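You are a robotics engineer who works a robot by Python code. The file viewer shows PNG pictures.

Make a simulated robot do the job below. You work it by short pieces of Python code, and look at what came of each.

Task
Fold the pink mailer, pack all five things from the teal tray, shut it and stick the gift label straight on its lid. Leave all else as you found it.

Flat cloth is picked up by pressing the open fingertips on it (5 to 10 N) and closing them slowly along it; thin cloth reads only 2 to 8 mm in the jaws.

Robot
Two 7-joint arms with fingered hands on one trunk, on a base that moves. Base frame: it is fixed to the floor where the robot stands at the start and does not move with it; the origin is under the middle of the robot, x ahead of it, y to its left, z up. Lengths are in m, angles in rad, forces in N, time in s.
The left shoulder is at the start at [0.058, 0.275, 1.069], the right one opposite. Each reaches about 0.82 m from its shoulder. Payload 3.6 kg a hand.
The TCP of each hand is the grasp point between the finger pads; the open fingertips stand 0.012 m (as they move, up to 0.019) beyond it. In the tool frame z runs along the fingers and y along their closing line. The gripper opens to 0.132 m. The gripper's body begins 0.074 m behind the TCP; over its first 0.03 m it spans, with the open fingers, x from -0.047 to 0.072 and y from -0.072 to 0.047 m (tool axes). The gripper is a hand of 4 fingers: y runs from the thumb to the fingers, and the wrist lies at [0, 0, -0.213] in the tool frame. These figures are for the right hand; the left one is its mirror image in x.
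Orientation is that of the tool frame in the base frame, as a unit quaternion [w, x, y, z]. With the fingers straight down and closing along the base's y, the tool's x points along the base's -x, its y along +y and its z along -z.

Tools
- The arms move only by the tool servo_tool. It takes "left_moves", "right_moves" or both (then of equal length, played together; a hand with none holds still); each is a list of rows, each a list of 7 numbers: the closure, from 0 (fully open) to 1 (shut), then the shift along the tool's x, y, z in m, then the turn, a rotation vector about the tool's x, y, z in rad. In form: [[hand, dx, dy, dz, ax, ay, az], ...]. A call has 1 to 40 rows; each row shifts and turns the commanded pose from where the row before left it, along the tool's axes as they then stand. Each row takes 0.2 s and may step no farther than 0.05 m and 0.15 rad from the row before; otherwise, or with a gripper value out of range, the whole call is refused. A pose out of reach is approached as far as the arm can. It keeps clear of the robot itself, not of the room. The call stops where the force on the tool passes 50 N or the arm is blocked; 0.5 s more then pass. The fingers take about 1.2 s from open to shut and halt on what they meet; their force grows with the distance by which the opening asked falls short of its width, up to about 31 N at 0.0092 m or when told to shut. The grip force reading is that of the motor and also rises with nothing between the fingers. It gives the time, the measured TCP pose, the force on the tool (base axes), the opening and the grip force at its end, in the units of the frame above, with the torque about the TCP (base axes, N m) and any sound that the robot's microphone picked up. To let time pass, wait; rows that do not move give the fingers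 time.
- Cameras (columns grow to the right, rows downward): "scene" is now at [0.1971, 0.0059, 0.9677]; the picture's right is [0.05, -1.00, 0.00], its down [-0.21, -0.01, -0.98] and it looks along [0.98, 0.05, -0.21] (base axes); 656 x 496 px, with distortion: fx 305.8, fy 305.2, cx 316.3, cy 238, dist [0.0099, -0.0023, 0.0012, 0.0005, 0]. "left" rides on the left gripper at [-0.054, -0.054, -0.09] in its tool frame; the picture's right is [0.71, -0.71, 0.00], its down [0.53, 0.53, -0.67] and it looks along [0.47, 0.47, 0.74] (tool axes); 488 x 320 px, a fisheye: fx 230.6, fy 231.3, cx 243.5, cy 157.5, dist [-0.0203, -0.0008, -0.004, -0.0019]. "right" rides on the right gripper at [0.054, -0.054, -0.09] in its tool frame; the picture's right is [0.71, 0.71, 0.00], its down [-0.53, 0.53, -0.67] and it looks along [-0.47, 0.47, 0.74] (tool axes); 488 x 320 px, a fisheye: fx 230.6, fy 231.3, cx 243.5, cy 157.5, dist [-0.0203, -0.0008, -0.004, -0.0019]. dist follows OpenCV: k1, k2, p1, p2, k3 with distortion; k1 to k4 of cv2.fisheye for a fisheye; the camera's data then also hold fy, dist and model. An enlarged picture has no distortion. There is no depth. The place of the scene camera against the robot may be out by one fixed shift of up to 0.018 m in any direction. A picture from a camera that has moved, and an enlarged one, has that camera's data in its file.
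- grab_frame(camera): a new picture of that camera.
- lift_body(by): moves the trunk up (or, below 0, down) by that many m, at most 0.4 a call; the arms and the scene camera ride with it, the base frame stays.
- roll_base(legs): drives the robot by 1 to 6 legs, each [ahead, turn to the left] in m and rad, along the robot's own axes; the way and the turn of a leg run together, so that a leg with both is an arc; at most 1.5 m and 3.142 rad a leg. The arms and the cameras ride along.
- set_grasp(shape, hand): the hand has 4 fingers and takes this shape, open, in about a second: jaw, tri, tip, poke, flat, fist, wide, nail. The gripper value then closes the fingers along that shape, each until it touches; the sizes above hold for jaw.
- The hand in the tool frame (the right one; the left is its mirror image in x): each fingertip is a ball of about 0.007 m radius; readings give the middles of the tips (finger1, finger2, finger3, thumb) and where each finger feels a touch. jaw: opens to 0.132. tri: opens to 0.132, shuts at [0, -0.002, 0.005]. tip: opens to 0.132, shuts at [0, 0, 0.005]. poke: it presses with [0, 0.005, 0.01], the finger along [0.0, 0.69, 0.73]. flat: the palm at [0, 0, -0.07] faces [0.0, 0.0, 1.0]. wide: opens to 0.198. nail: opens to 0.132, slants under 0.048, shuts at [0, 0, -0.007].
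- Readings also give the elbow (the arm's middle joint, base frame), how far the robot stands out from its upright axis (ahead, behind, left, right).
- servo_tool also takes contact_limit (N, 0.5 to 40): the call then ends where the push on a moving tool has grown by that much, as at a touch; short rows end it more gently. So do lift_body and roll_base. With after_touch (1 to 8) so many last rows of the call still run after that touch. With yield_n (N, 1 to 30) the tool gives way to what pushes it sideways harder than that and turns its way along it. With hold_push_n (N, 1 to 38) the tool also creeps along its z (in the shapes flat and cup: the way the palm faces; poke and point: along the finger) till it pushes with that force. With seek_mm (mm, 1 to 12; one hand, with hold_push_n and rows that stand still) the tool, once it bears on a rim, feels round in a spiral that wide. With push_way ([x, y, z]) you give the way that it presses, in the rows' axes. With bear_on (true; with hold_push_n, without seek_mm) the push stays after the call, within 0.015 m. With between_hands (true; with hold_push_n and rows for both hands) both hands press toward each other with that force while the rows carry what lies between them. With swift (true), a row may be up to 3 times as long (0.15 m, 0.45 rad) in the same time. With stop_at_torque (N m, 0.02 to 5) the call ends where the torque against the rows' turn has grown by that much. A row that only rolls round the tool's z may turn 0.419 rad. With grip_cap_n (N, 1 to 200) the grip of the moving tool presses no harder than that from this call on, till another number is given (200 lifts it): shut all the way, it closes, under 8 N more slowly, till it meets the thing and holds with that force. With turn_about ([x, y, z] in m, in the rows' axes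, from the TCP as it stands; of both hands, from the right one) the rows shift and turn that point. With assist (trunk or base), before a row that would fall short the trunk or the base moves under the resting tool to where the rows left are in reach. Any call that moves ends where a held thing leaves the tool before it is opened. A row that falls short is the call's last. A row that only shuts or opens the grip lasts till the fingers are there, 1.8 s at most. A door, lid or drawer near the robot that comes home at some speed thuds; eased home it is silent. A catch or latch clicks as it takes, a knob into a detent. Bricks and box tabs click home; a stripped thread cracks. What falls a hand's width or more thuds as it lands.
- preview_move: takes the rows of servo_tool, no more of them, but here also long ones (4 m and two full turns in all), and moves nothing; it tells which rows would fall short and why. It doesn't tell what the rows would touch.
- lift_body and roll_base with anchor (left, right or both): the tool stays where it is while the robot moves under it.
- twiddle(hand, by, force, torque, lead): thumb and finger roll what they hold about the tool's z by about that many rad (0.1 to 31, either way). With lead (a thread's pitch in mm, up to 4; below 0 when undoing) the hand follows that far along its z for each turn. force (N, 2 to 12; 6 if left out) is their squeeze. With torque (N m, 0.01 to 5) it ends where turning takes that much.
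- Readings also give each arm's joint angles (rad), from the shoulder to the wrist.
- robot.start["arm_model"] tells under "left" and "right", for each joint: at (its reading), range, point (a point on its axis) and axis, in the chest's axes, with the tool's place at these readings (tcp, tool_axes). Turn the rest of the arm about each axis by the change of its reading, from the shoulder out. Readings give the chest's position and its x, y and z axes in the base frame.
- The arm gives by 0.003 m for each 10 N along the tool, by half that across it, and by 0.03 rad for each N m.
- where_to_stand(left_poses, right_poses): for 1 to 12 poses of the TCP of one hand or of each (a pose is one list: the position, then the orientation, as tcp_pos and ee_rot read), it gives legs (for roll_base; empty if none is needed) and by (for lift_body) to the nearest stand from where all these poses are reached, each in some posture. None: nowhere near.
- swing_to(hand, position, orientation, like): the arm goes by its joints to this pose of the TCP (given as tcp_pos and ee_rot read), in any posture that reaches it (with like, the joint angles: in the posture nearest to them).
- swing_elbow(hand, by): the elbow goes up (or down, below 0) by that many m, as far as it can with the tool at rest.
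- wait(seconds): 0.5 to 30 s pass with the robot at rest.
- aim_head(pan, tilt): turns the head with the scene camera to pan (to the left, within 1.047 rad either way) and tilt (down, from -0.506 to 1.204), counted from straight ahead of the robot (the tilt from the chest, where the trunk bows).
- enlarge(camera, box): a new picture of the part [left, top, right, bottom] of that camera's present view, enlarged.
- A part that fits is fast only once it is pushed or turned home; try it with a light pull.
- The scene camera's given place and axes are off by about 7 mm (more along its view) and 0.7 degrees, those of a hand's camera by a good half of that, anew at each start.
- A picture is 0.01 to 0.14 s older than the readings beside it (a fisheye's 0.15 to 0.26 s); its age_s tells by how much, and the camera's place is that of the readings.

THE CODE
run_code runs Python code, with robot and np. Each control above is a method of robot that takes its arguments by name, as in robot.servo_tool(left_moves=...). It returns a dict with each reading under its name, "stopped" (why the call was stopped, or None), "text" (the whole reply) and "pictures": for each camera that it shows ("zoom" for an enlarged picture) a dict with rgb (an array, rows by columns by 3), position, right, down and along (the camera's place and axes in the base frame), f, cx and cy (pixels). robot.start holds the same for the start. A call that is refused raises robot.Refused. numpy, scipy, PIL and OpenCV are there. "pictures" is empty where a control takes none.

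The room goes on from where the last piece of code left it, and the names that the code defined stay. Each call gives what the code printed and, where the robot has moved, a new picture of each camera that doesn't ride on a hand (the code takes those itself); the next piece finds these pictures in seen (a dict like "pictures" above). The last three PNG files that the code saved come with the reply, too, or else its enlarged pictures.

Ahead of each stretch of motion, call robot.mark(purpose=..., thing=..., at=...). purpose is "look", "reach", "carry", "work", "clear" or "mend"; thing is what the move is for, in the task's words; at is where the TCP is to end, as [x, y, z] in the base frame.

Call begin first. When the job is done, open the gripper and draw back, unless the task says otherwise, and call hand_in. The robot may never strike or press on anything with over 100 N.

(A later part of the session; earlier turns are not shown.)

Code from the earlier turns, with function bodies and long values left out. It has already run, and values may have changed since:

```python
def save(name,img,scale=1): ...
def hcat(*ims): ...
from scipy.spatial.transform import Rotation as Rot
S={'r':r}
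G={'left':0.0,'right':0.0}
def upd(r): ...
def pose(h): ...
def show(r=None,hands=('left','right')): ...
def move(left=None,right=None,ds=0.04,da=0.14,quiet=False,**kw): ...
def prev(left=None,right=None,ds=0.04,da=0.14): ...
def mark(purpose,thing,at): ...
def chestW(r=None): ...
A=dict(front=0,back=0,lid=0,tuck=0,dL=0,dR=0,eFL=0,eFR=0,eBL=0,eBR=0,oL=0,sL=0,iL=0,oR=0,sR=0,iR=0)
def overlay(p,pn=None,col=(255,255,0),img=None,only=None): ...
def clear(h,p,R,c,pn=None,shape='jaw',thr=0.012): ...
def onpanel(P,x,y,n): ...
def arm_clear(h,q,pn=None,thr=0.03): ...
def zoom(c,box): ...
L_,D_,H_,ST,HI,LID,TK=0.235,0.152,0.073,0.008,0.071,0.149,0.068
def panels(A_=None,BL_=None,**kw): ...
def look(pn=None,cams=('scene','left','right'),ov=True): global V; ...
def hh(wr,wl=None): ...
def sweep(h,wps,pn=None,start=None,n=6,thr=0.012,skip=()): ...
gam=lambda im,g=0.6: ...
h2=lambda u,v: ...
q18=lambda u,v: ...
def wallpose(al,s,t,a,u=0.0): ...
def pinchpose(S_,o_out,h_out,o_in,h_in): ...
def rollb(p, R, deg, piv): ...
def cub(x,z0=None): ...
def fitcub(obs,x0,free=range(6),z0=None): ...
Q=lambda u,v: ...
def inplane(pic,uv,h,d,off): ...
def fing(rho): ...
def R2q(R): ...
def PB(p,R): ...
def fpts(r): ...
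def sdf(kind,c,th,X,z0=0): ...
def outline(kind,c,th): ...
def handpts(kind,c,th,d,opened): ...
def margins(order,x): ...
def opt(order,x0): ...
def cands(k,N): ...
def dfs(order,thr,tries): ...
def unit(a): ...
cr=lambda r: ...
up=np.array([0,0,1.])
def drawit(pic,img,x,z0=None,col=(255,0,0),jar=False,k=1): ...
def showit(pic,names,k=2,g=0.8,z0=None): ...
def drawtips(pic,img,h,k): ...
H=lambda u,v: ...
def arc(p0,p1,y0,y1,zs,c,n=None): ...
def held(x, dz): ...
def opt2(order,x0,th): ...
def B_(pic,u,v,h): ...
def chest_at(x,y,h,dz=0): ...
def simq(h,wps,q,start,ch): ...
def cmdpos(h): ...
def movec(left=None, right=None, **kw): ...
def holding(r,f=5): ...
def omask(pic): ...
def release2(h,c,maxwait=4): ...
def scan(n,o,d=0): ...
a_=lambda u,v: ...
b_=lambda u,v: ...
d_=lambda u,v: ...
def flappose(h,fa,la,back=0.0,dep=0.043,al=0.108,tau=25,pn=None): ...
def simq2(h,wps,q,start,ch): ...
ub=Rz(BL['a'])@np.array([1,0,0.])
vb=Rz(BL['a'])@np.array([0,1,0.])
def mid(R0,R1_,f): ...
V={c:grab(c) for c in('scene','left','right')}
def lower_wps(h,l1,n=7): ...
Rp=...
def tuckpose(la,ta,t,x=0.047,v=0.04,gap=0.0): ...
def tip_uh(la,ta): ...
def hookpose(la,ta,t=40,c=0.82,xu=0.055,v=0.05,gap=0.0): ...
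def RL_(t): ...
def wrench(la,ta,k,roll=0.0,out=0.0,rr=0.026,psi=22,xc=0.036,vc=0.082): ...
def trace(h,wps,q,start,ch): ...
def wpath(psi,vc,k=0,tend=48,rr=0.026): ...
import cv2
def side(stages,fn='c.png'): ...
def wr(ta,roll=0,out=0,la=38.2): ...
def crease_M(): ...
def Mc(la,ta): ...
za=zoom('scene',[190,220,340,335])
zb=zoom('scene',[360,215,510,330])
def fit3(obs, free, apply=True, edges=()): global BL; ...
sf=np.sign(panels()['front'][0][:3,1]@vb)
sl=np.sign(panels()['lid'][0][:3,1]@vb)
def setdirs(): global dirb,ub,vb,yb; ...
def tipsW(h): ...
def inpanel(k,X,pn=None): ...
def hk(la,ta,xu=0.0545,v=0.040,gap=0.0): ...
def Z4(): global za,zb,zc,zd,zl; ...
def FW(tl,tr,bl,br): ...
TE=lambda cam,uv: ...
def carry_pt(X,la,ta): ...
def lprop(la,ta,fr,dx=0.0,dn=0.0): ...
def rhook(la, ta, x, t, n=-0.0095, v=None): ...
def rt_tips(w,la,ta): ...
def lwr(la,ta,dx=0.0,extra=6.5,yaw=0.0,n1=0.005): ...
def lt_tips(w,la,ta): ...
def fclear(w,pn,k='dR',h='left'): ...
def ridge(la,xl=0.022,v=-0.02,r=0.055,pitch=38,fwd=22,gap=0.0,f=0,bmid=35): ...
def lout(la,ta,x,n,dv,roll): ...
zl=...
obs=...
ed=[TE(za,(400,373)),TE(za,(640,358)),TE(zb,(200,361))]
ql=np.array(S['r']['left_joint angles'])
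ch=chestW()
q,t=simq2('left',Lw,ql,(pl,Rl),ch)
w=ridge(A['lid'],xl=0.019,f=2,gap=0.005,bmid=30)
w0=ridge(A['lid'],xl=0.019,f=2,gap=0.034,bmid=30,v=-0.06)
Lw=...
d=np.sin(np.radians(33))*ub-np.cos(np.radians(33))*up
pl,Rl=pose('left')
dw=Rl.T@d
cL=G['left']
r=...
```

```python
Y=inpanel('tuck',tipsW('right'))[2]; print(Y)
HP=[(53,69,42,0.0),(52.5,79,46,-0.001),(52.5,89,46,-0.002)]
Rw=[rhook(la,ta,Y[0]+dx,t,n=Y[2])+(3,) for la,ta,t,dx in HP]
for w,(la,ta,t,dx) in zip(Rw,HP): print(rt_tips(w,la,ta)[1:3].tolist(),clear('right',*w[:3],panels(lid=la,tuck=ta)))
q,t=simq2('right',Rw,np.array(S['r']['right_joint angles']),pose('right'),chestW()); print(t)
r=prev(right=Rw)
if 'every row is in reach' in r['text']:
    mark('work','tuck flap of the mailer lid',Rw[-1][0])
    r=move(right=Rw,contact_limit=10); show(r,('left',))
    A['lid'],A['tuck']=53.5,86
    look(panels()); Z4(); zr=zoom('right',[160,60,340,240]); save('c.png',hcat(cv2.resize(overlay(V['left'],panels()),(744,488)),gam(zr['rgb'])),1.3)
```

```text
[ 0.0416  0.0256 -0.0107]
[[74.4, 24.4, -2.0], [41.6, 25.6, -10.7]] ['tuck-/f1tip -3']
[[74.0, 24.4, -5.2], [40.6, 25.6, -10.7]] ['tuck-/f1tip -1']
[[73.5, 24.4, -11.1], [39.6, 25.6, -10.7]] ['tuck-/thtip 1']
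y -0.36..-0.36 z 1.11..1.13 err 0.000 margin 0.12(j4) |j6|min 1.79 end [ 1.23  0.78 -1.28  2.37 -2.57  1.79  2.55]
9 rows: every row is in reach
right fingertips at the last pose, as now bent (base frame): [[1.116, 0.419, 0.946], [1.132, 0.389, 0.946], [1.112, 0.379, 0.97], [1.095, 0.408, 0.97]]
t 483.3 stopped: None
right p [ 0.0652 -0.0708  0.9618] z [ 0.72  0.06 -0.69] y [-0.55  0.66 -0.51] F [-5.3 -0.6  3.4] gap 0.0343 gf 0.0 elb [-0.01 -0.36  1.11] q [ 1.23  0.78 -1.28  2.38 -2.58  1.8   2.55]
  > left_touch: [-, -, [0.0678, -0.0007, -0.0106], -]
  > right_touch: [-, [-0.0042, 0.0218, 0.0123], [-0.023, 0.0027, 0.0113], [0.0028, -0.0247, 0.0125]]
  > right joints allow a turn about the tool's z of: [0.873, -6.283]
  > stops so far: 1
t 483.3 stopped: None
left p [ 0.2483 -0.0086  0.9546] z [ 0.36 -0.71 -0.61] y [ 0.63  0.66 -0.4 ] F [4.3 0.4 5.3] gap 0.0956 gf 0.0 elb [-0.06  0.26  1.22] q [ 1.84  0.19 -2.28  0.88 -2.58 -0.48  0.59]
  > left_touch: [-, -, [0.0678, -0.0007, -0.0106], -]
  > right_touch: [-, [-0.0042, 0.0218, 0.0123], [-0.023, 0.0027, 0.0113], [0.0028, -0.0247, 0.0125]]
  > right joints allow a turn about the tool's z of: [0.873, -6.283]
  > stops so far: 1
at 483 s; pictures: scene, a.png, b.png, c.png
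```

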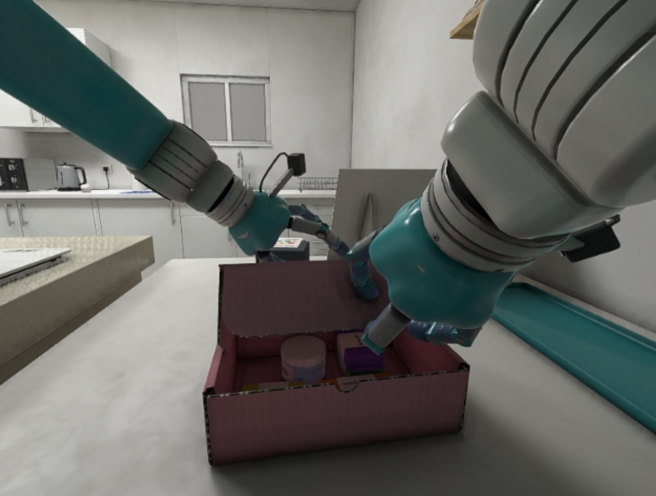

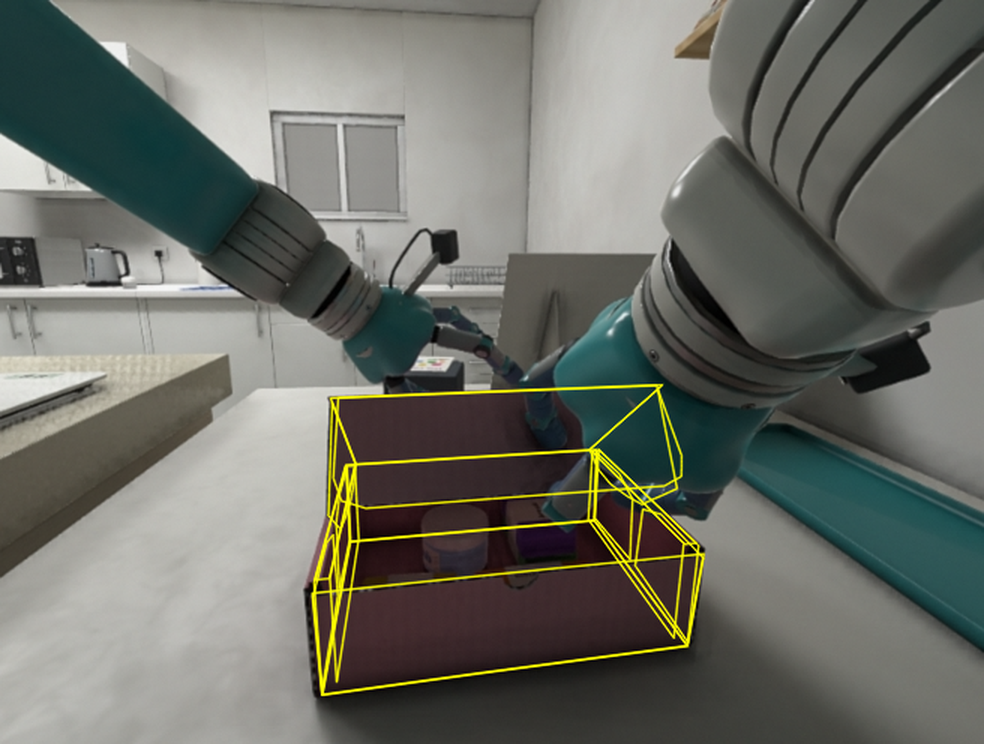

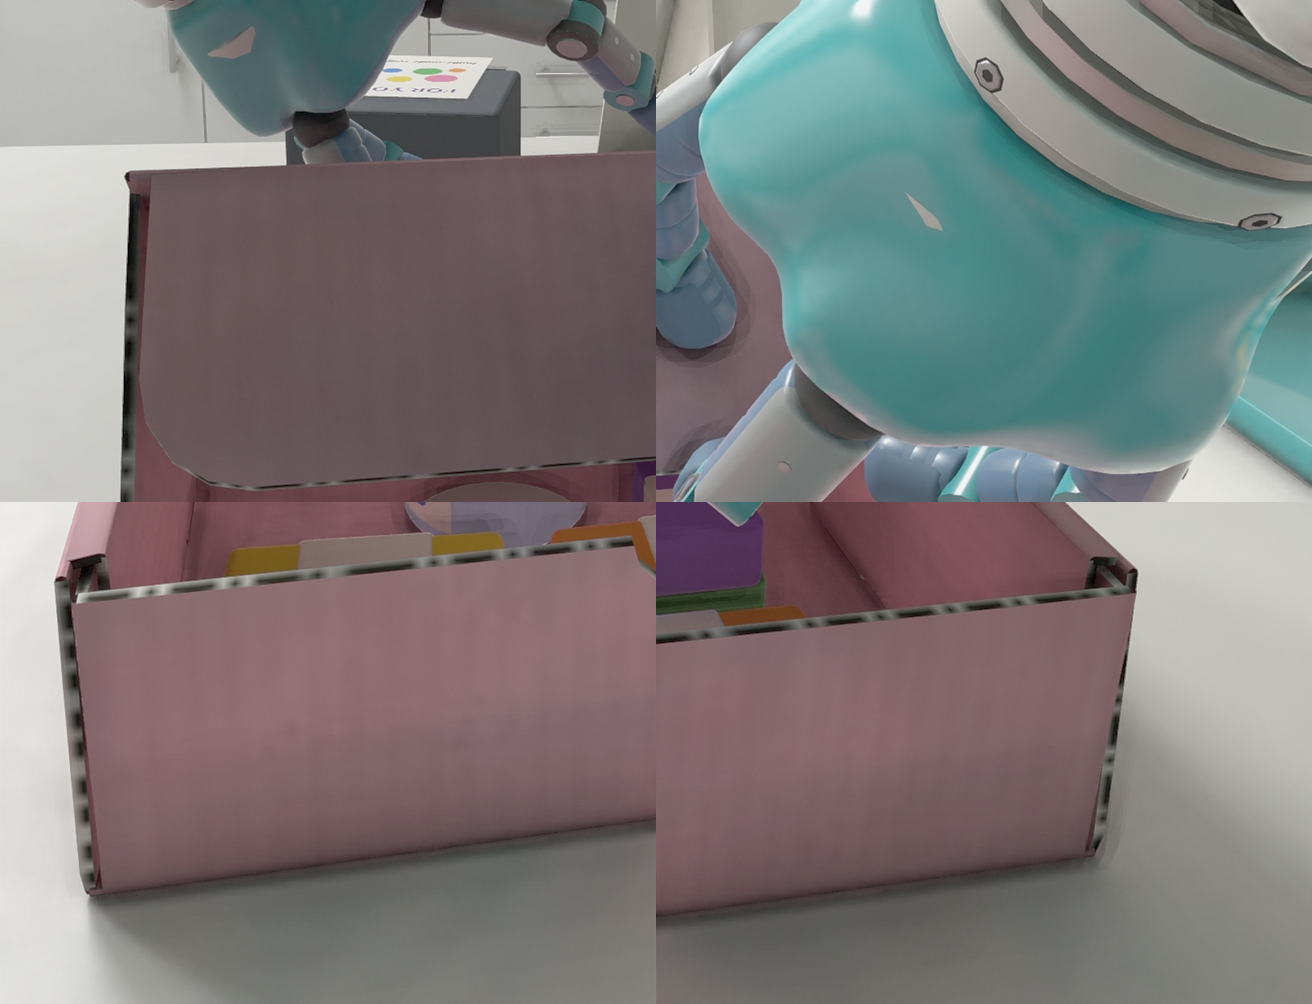

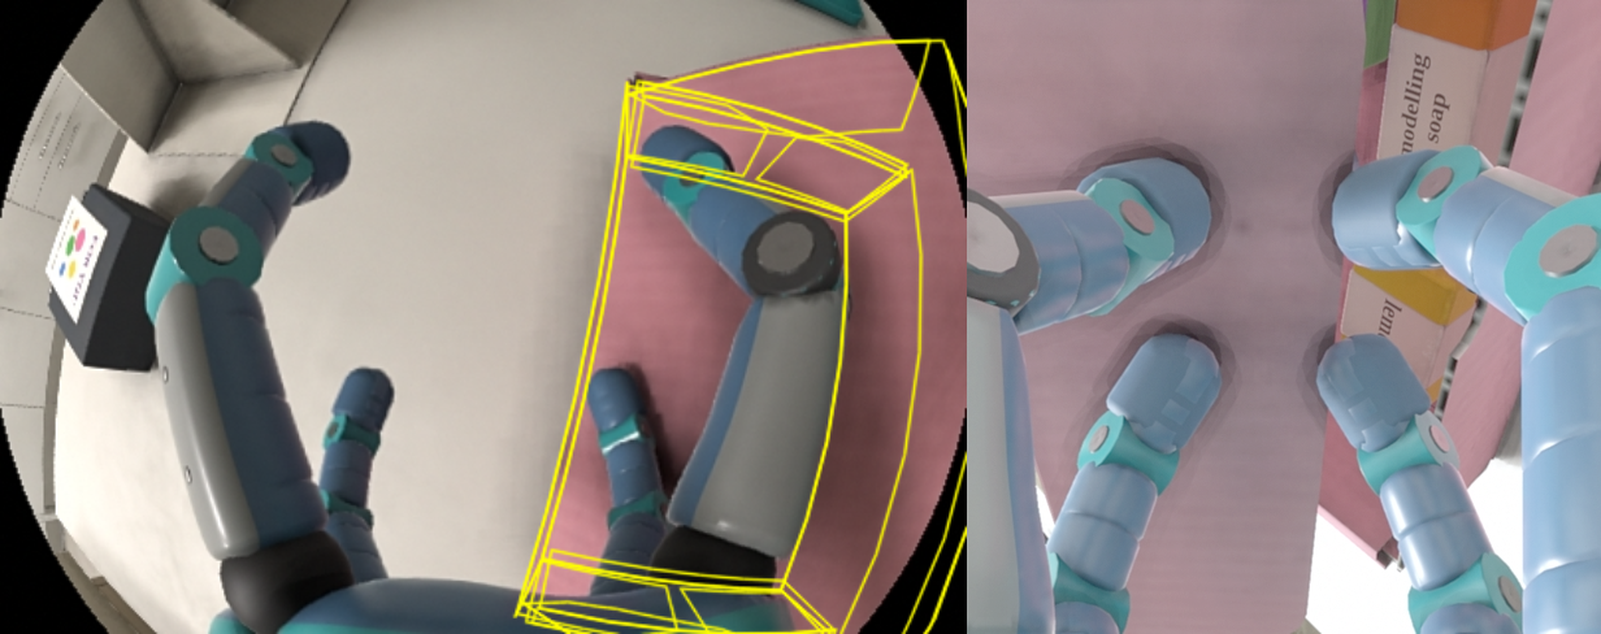

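```python
obs=FW((76,603),(1133,593),(100,891),(1091,854))+[(za,'lid',(LID,-sl*0.1095,-0.002),(128,176)),(za,'tuck',(TK,-sl*0.087,-0.003),(250,486))]
ed=[TE(za,(400,474)),TE(za,(640,457))]
fit3(obs,['cx','cy','a','lid','tuck'],True,ed); setdirs()
Y=inpanel('tuck',tipsW('right')); print((Y*1000).round(1)); Y=Y[2]
HP=[(54.5,95,46,-0.001),(56.5,104,45,-0.002),(61,107.5,43,-0.003)]
Rw=[rhook(la,ta,Y[0]+dx,t,n=Y[2])+(3,) for la,ta,t,dx in HP]
for w,(la,ta,t,dx) in zip(Rw,HP): print(tip_uh(la,ta).round(3),rt_tips(w,la,ta)[1:3].tolist(),clear('right',*w[:3],panels(lid=la,tuck=ta)))
q,t=simq2('right',Rw,np.array(S['r']['right_joint angles']),pose('right'),chestW()); print(t)
r=prev(right=Rw)
if 'every row is in reach' in r['text']:
    mark('work','tuck flap of the mailer lid',Rw[-1][0])
    r=move(right=Rw,contact_limit=8); show(r,('left',))
    A['lid'],A['tuck']=61,107
    look(panels()); 
    za=zoom('scene',[190,275,340,390]); zc=zoom('scene',[190,375,340,490]); zd=zoom('scene',[360,350,510,465]); zr=zoom('right',[200,0,420,220])
    save('c.png',np.vstack([hcat(gam(za['rgb']),cv2.resize(gam(zr['rgb']),(656,502))),hcat(gam(zc['rgb']),gam(zd['rgb']))]),1)
```

```text
{'cx': 144.2, 'cy': -23.0, 'a': 184.9, 'lid': 54.4, 'tuck': 79.5} res mm [0.5 1.1 1.5 1.2 0.7 3.3 0.2 0.1]
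[[72.2 57.7 -2.9]
 [71.5 24.2 -2.8]
 [38.6 23.  -5.8]
 [38.6 57.  -6.2]]
[0.075 0.113] [[70.0, 24.2, -11.7], [37.6, 23.0, -5.8]] ['tuck-/thtip -4']
[0.067 0.102] [[67.1, 24.2, -18.3], [36.6, 23.0, -5.8]] ['tuck-/f3tip -4']
[0.065 0.089] [[63.5, 24.2, -23.4], [35.6, 23.0, -5.8]] ['tuck-/f3tip -4']
y -0.37..-0.36 z 1.10..1.11 err 0.000 margin 0.15(j4) |j6|min 1.72 end [ 1.19  0.78 -1.3   2.31 -2.58  1.72  2.52]
9 rows: every row is in reach
right fingertips at the last pose, as now bent (base frame): [[1.111, 0.416, 0.921], [1.125, 0.386, 0.922], [1.104, 0.374, 0.944], [1.089, 0.404, 0.944]]
t 485.6 stopped: None
right p [ 0.0741 -0.072   0.9371] z [ 0.68  0.06 -0.73] y [-0.57  0.66 -0.48] F [-3.7 -0.4  2.8] gap 0.0348 gf 0.0 elb [-0.01 -0.36  1.1 ] q [ 1.21  0.78 -1.3   2.32 -2.57  1.73  2.53]
  > left_touch: [-, -, [0.069, -0.0007, -0.0098], -]
  > right_touch: [-, -, [-0.0251, -0.0045, 0.0127], [-0.0041, -0.0258, 0.0135]]
  > right joints allow a turn about the tool's z of: [0.873, -6.283]
  > stops so far: 1
t 485.6 stopped: None
left p [ 0.2481 -0.0097  0.9546] z [ 0.35 -0.71 -0.61] y [ 0.64  0.66 -0.4 ] F [ 3.1 -1.4  2.8] gap 0.0962 gf 0.1 elb [-0.05  0.26  1.22] q [ 1.85  0.2  -2.27  0.89 -2.58 -0.47  0.58]
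  > left_touch: [-, -, [0.069, -0.0007, -0.0098], -]
  > right_touch: [-, -, [-0.0251, -0.0045, 0.0127], [-0.0041, -0.0258, 0.0135]]
  > right joints allow a turn about the tool's z of: [0.873, -6.283]
  > stops so far: 1
at 486 s; pictures: scene, a.png, b.png, c.png
```

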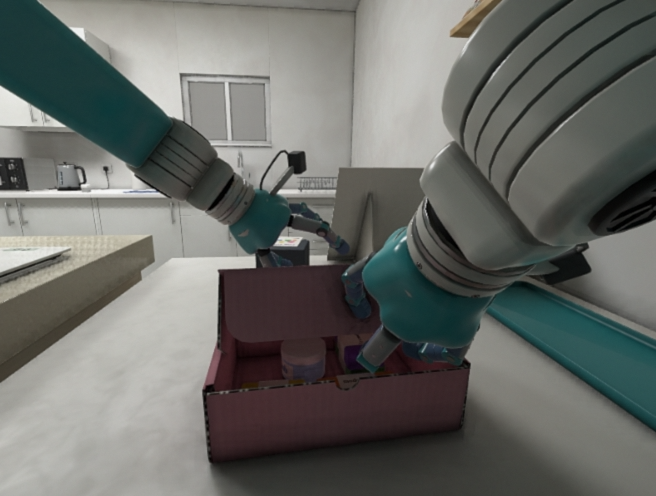

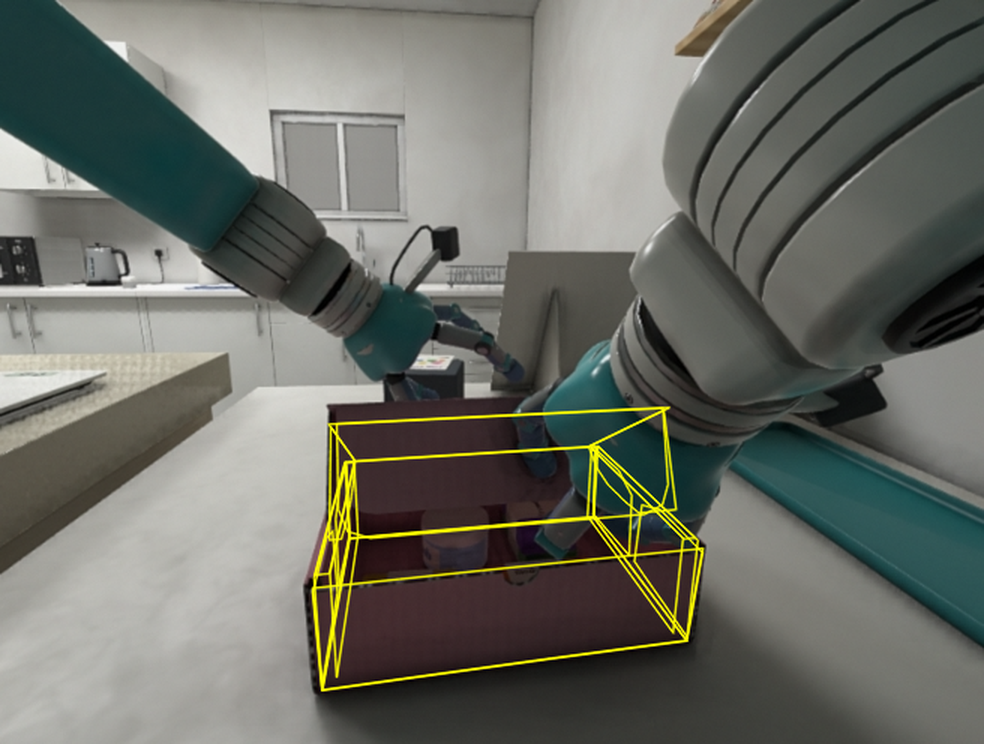

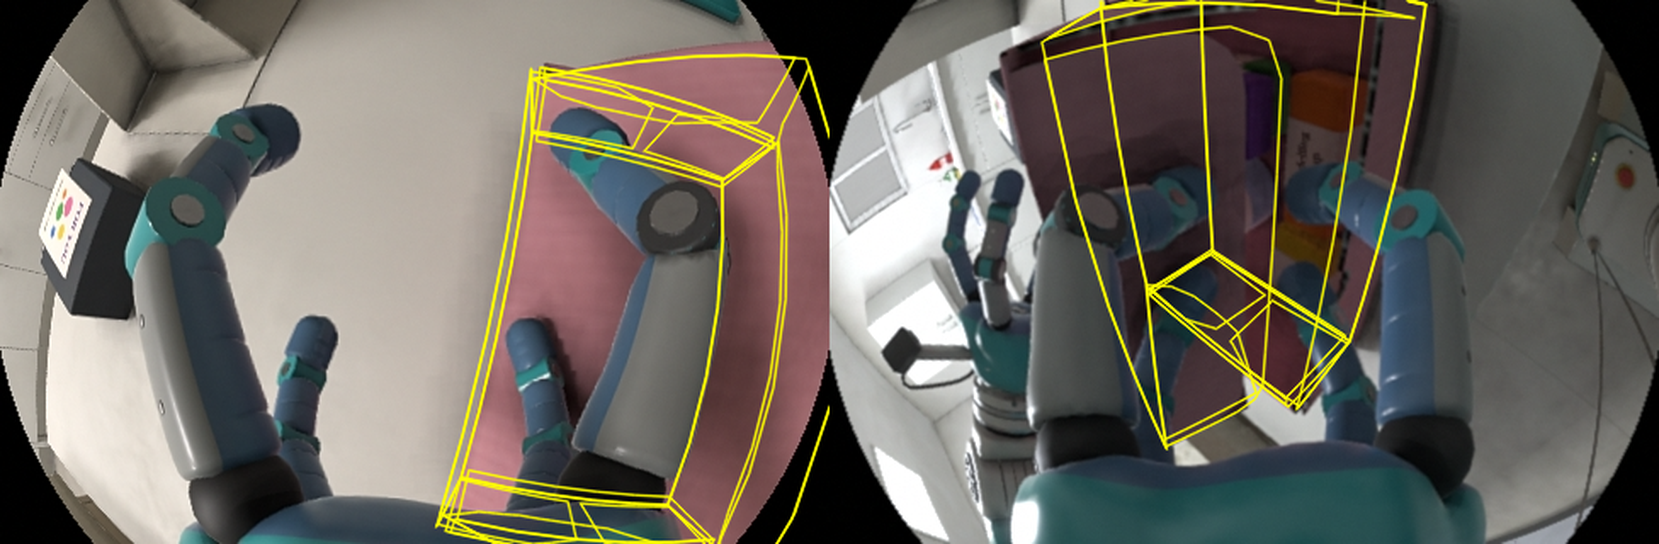

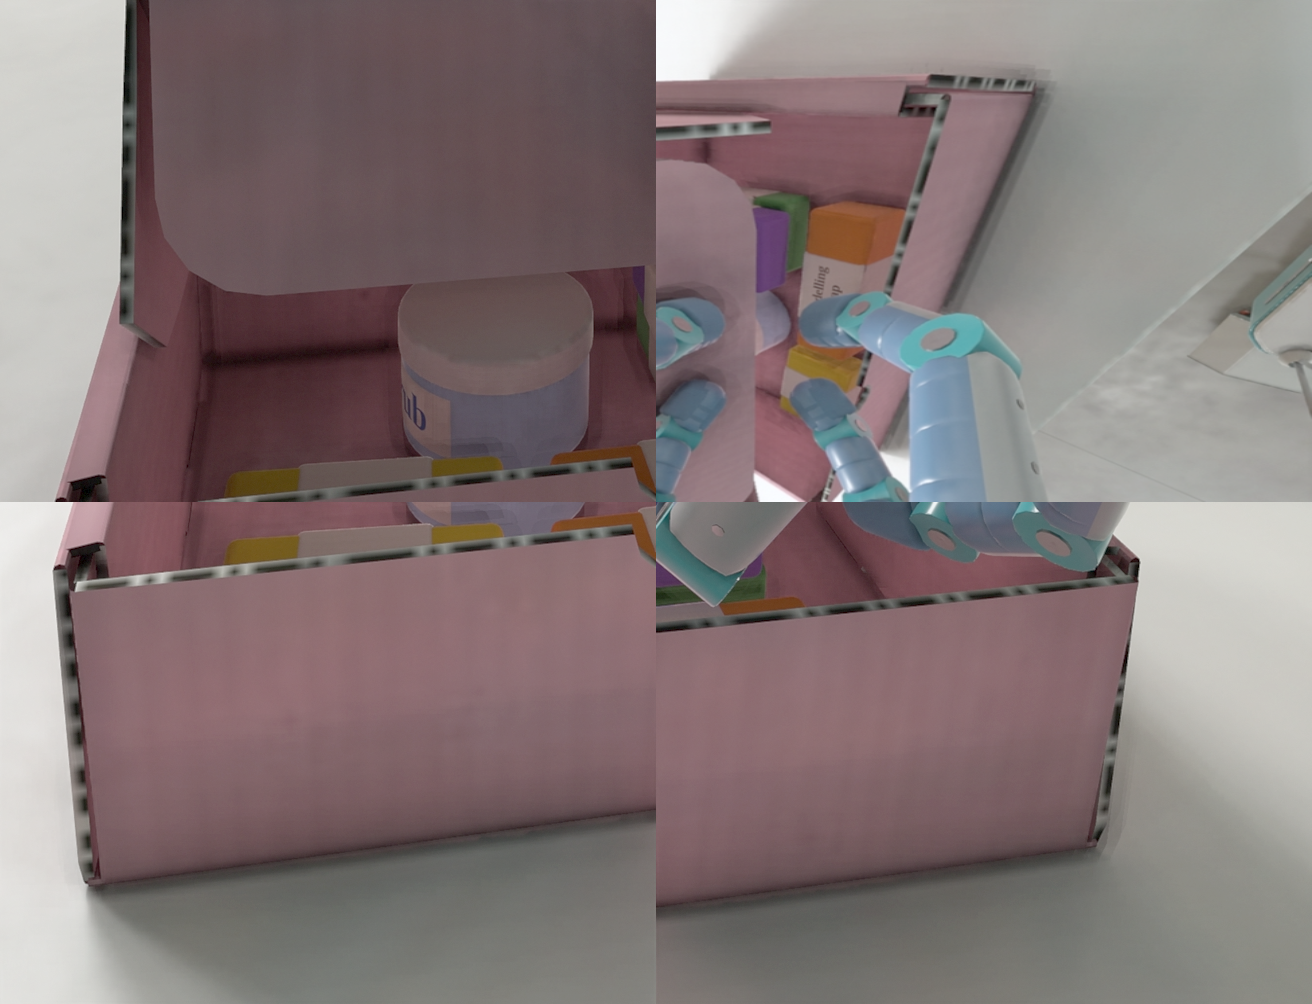

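```python
zt=zoom('scene',[190,240,290,316]); save('a.png',gam(zt['rgb']),1)
obs=FW((75,592),(1137,581),(99,881),(1093,844))+[(V['scene'],'lid',(LID,-sl*0.1095,-0.002),(219,270.3)),(za,'tuck',(TK,-sl*0.087,-0.003),(268,295)),(V['right'],'lid',(LID,sl*0.1095,-0.002),(101,33.5)),(zr,'tuck',(TK,sl*0.087,-0.003),(74,209)),(zr,'front',(H_,sf*L_/2,-0.0015),(215,94))]
ed=[TE(za,(400,284)),TE(za,(640,266)),TE(zr,(73,400))]
fit3(obs,['cx','cy','a','lid','tuck'],True,ed); setdirs()
print((inpanel('tuck',tipsW('right'))*1000).round(1),(inpanel('lid',tipsW('left'))*1000).round(1),tip_uh(A['lid'],A['tuck']))
def lpress(la,x,v,n=-0.009,fr=0.5):
    p0,R0=pose('left'); t0=tipsW('left')[2]; P=panels(lid=la)['lid']; s=np.sign(P[0][:3,1]@vb)
    Q_=Rot.from_rotvec(vb*np.radians(fr*(la-A['lid']))).as_matrix()
    return onpanel(P,x,v*s,n)+Q_@(p0-t0),Q_@R0,cL
Y=inpanel('tuck',tipsW('right'))[2]
for la,ta,x,t in((A['lid'],A['tuck'],Y[0],43),(61,106,0.049,42),(67,106,0.046,41),(72,103.5,0.042,40)):
    wl=lpress(la,0.07,-0.04); wr_=rhook(la,ta,x,t,n=Y[2]); pn=panels(lid=la,tuck=ta)
    print(la,ta,tip_uh(la,ta).round(3),clear('left',*wl,pn),clear('right',*wr_,pn),hh(wr_,wl))
print(clear('left',*lpress(94,0.07,-0.04),panels(lid=94,tuck=85)))
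```

```text
{'cx': 143.3, 'cy': -23.5, 'a': 184.2, 'lid': 57.1, 'tuck': 118.0} res mm [1.1 1.2 0.8 2.3 1.1 4.3 1.2 0.9 1.7 1.4 1.5 1.5]
[[ 69.   60.2 -33.2]
 [ 68.9  27.  -32.9]
 [ 42.2  26.1 -11.8]
 [ 42.4  60.3 -11.8]] [[   5.5   13.3 -111.6]
 [ -29.8  -35.6  -64.9]
 [  19.2  -18.8   -8. ]
 [  55.7   30.7  -56.1]] [0.0519 0.0952]
57.0635971464244 118.01388939837811 [0.052 0.095] ['lid-/f3tip -0'] ['tuck-/f3tip 3'] Rf3/Lth 82
61 106 [0.067 0.089] ['lid-/f3tip -0'] ['front-/f2tip 11', 'tuck-/thtip 3'] Rf3/Lth 91
67 106 [0.068 0.074] ['lid-/f3tip -0'] ['front-/f2tip 8', 'tuck-/thtip 3'] Rf3/Lth 88
72 103.5 [0.07  0.061] ['lid-/f3tip -0'] ['front+/thtip 9', 'tuck-/f3tip 3'] Rf3/Lth 85
['lid-/f3tip -0']
at 486 s; pictures: a.png
```

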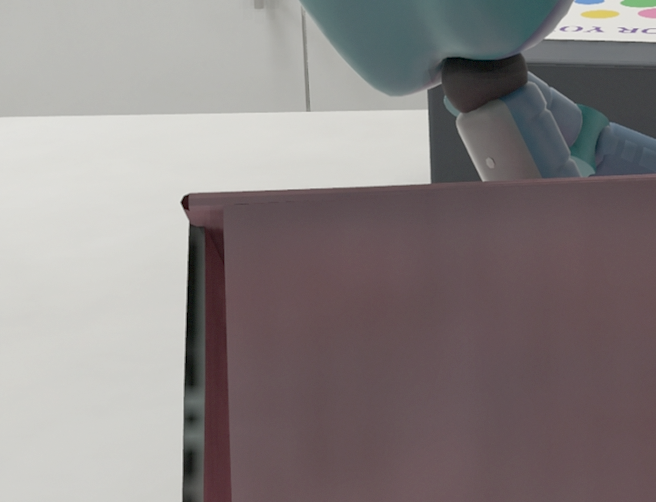

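```python
la0=A['lid']
HP=[(la0,117.5,43),(la0+0.5,116.5,43),(62,112,42),(67.5,108,41),(73,104,40)]
Lw=[lpress(la0,0.045,-0.028,-0.0082)+(2,),lpress(la0+0.5,0.07,-0.035,-0.008)+(2,),lpress(62,0.07,-0.035,-0.0065)+(2,),lpress(67.5,0.07,-0.035,-0.006)+(2,),lpress(73,0.07,-0.035,-0.006)+(2,)]
Rw=[rhook(la,ta,0.042,t,n=Y[2])+(2,) for la,ta,t in HP]
for w,wl,(la,ta,t) in zip(Rw,Lw,HP): print(tip_uh(la,ta).round(3),clear('right',*w[:3],panels(lid=la,tuck=ta)),hh(w[:3],wl[:3]))
r=prev(left=Lw,right=Rw)
if 'every row is in reach' in r['text']:
    mark('work','mailer lid',Lw[-1][0])
    r=move(left=Lw,right=Rw,contact_limit=14)
    A['lid'],A['tuck']=73,104
    look(panels()); 
    za=zoom('scene',[190,290,340,405]); zc=zoom('scene',[190,375,340,490]); zd=zoom('scene',[360,350,510,465]); zr=zoom('right',[160,0,380,220])
    save('c.png',np.vstack([hcat(gam(za['rgb']),cv2.resize(gam(zr['rgb']),(656,502))),hcat(gam(zc['rgb']),gam(zd['rgb']))]),1)
```

```text
[0.052 0.095] ['tuck-/f3tip 3'] Rf3/Lth 92
[0.054 0.094] ['tuck-/f3tip 3'] Rf3/Lth 81
[0.06  0.085] ['front-/f1tip 10', 'tuck-/thtip 3'] Rf3/Lth 81
[0.066 0.072] ['front-/f2tip 6', 'tuck-/thtip 3'] Rf3/Lth 81
[0.069 0.059] ['front+/thtip 6', 'tuck-/f3tip 3'] Rf3/Lth 82
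10 rows: every row is in reach
left fingertips at the last pose, as now bent (base frame): [[0.998, 0.29, 1.007], [1.012, 0.242, 0.949], [1.068, 0.289, 0.922], [1.053, 0.338, 0.982]]
right fingertips at the last pose, as now bent (base frame): [[1.129, 0.425, 0.886], [1.144, 0.395, 0.886], [1.121, 0.382, 0.908], [1.105, 0.413, 0.908]]
t 489.9 stopped: None
left p [0.1888 0.0014 0.9713] z [ 0.44 -0.7  -0.56] y [ 0.68  0.67 -0.3 ] F [1.6 0.7 3.6] gap 0.0957 gf 0.1 elb [-0.06  0.34  1.25] q [ 1.84  0.48 -1.99  1.44 -2.56 -0.03  0.21]
right p [ 0.0548 -0.0721  0.8998] z [ 0.64  0.04 -0.77] y [-0.59  0.66 -0.46] F [-3.  -0.   0.7] gap 0.0352 gf 0.0 elb [-0.01 -0.36  1.08] q [ 1.14  0.75 -1.35  2.31 -2.61  1.73  2.56]
  > left_touch: [-, -, [0.0679, -0.0005, -0.0087], -]
  > right_touch: [-, -, -, [-0.0037, -0.0254, 0.013]]
  > left joints allow a turn about the tool's z of: [3.491, -3.491]
  > right joints allow a turn about the tool's z of: [0.873, -4.712]
  > stops so far: 1
at 490 s; pictures: scene, a.png, b.png, c.png
```

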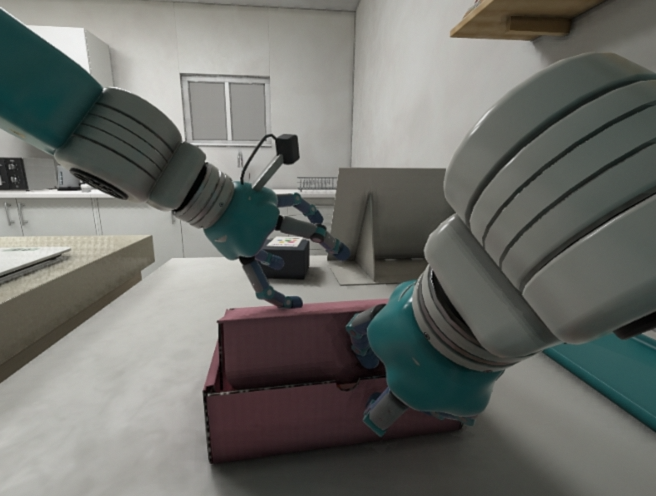

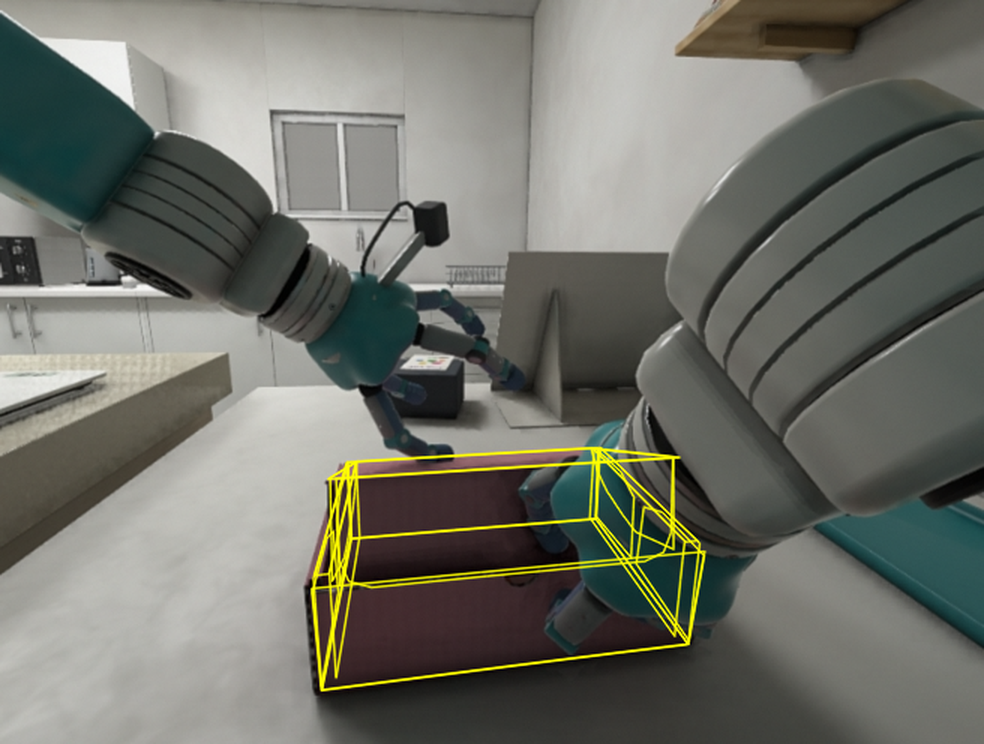

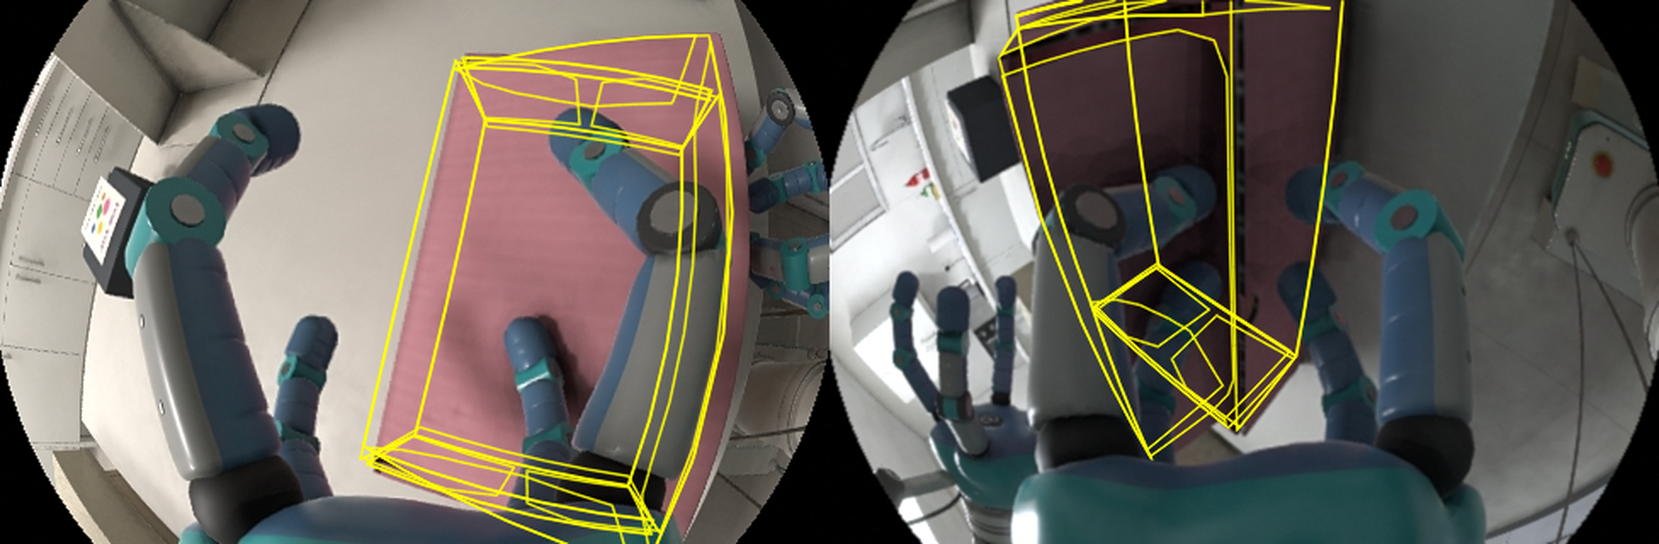

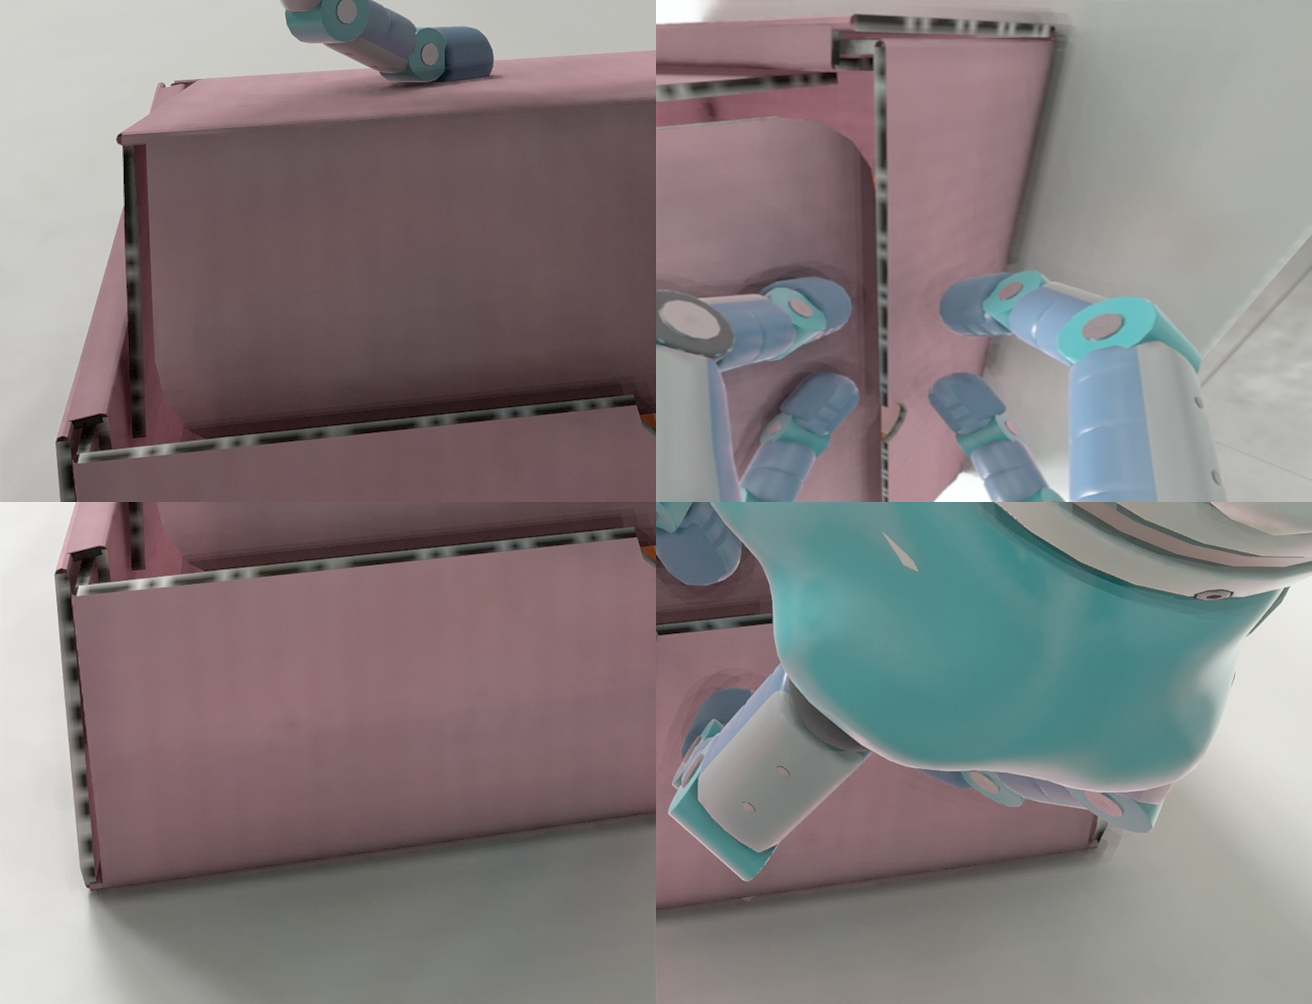

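```python
pr,Rr=pose('right')
Lw=[lpress(73.3,0.07,-0.035,-0.0075,fr=0.3)+(1,),lpress(76,0.07,-0.035,-0.007,fr=0.3)+(1,),lpress(82,0.071,-0.035,-0.006,fr=0.3)+(2,),lpress(88,0.072,-0.035,-0.006,fr=0.3)+(2,),lpress(93,0.073,-0.035,-0.006,fr=0.3)+(2,)]
Rw=[(pr+ub*0.010+up*0.005,Rr,0.74,1),(pr+ub*0.022+up*0.025,Rp(37),0.74,1),(pr+ub*0.028+vb*0.03+up*0.09,Rp(28),0.70,3),(pr+ub*0.005+vb*0.08+up*0.16,Rp(20),0.66,3)]
sweep('right',Rw,thr=0.015)
print([hh(a[:3],Lw[0][:3]) for a in Rw])
q,t=simq2('right',Rw,np.array(S['r']['right_joint angles']),pose('right'),chestW()); print(t)
r=prev(left=Lw,right=Rw)
ok='every row is in reach' in r['text']
```

```text
leg 0 [ 0.045 -0.073  0.905] [(5, 'front+/f3tip'), (4, 'tuck-/f3tip')]
  leg 1 [ 0.033 -0.074  0.925] [(11, 'front-/f3tip')]
  leg 2 [ 0.029 -0.104  0.99 ] []
  leg 3 [ 0.056 -0.152  1.06 ] []
['Rf3/Lth 88', 'Rf3/Lth 87', 'Rf3/Lth 88', 'Rf3/Lcam 120']
y -0.44..-0.36 z 1.08..1.19 err 0.000 margin 0.10(j4) |j6|min 1.76 end [ 1.32  1.1  -0.84  2.26 -1.69  1.77  2.22]
8 rows: every row is in reach
left fingertips at the last pose, as now bent (base frame): [[1.015, 0.299, 0.99], [1.024, 0.248, 0.933], [1.077, 0.293, 0.899], [1.067, 0.345, 0.957]]
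right fingertips at the last pose, as now bent (base frame): [[1.1, 0.501, 1.05], [1.115, 0.471, 1.05], [1.087, 0.456, 1.061], [1.071, 0.486, 1.061]]
at 490 s; pictures: scene
```

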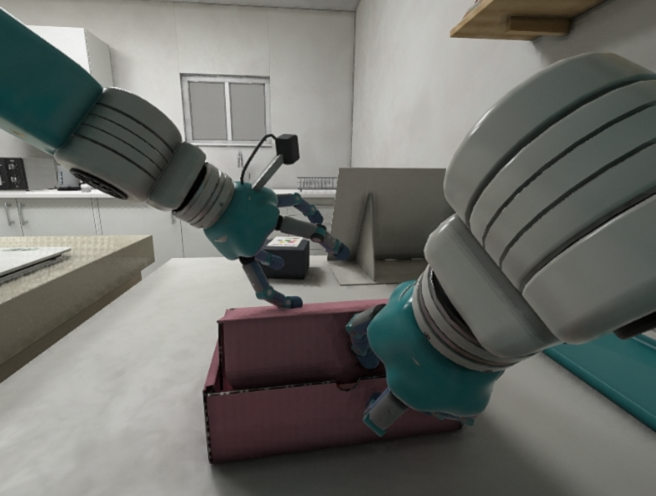

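```python
Lw=[lpress(73.3,0.07,-0.035,-0.0075,fr=0.3)+(1,),lpress(75,0.07,-0.035,-0.007,fr=0.3)+(1,),lpress(81,0.071,-0.035,-0.006,fr=0.3)+(3,),lpress(87,0.072,-0.035,-0.006,fr=0.3)+(3,)]
if ok:
    mark('work','mailer lid',Lw[-1][0])
    r=move(left=Lw,right=Rw)
    if not r['stopped'] and np.linalg.norm(r['left_ft_force'])<14:
        pl,Rl=pose('left'); dw=Rl.T@(-up)
        r=upd(robot.servo_tool(left_moves=[[cL,*map(float,dw*0.002),0,0,0]]*3+[[cL,0,0,0,0,0,0]]*5,hold_push_n=10,push_way=[float(x) for x in dw])); show(r,('left',))
    A['lid'],A['tuck']=94,85
    print((inpanel('lid',tipsW('left'))*1000).round(1)[2])
    look(panels()); 
    zc=zoom('scene',[190,310,340,425]); zd=zoom('scene',[340,300,490,415])
    save('c.png',hcat(gam(zc['rgb']),gam(zd['rgb'])),1.2)
```

```text
t 492.1 stopped: None
left p [0.1751 0.0015 0.9559] z [ 0.48 -0.7  -0.53] y [ 0.71  0.67 -0.24] F [ 1.2 -1.   3.8] gap 0.0958 gf 0.2 elb [-0.06  0.37  1.21] q [ 1.68  0.54 -1.81  1.53 -2.45  0.14 -0.14]
right p [ 0.0578 -0.1517  1.0621] z [ 0.34  0.03 -0.94] y [-0.72  0.66 -0.24] F [-0.5  0.3 -0.3] gap 0.0446 gf 0.1 elb [-0.04 -0.44  1.2 ] q [ 1.35  1.12 -0.86  2.25 -1.67  1.75  2.22]
  > left_touch: [-, -, [0.0607, 0.0036, 0.0073], -]
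  > left joints allow a turn about the tool's z of: [3.316, -4.712]
  > right joints allow a turn about the tool's z of: [0.698, -5.236]
  > stops so far: 1
t 494.1 stopped: None
left p [0.1746 0.001  0.9457] z [ 0.47 -0.7  -0.54] y [ 0.7   0.67 -0.25] F [-0.9  2.7  9.4] gap 0.0947 gf 0.1 elb [-0.06  0.37  1.2 ] q [ 1.66  0.53 -1.8   1.52 -2.46  0.14 -0.15]
  > left_touch: [-, -, [0.0593, 0.0049, 0.0071], -]
  > left joints allow a turn about the tool's z of: [3.316, -4.712]
  > stops so far: 1
[ 72.4 -34.7  -4.5]
at 494 s; pictures: scene, a.png, b.png, c.png
```

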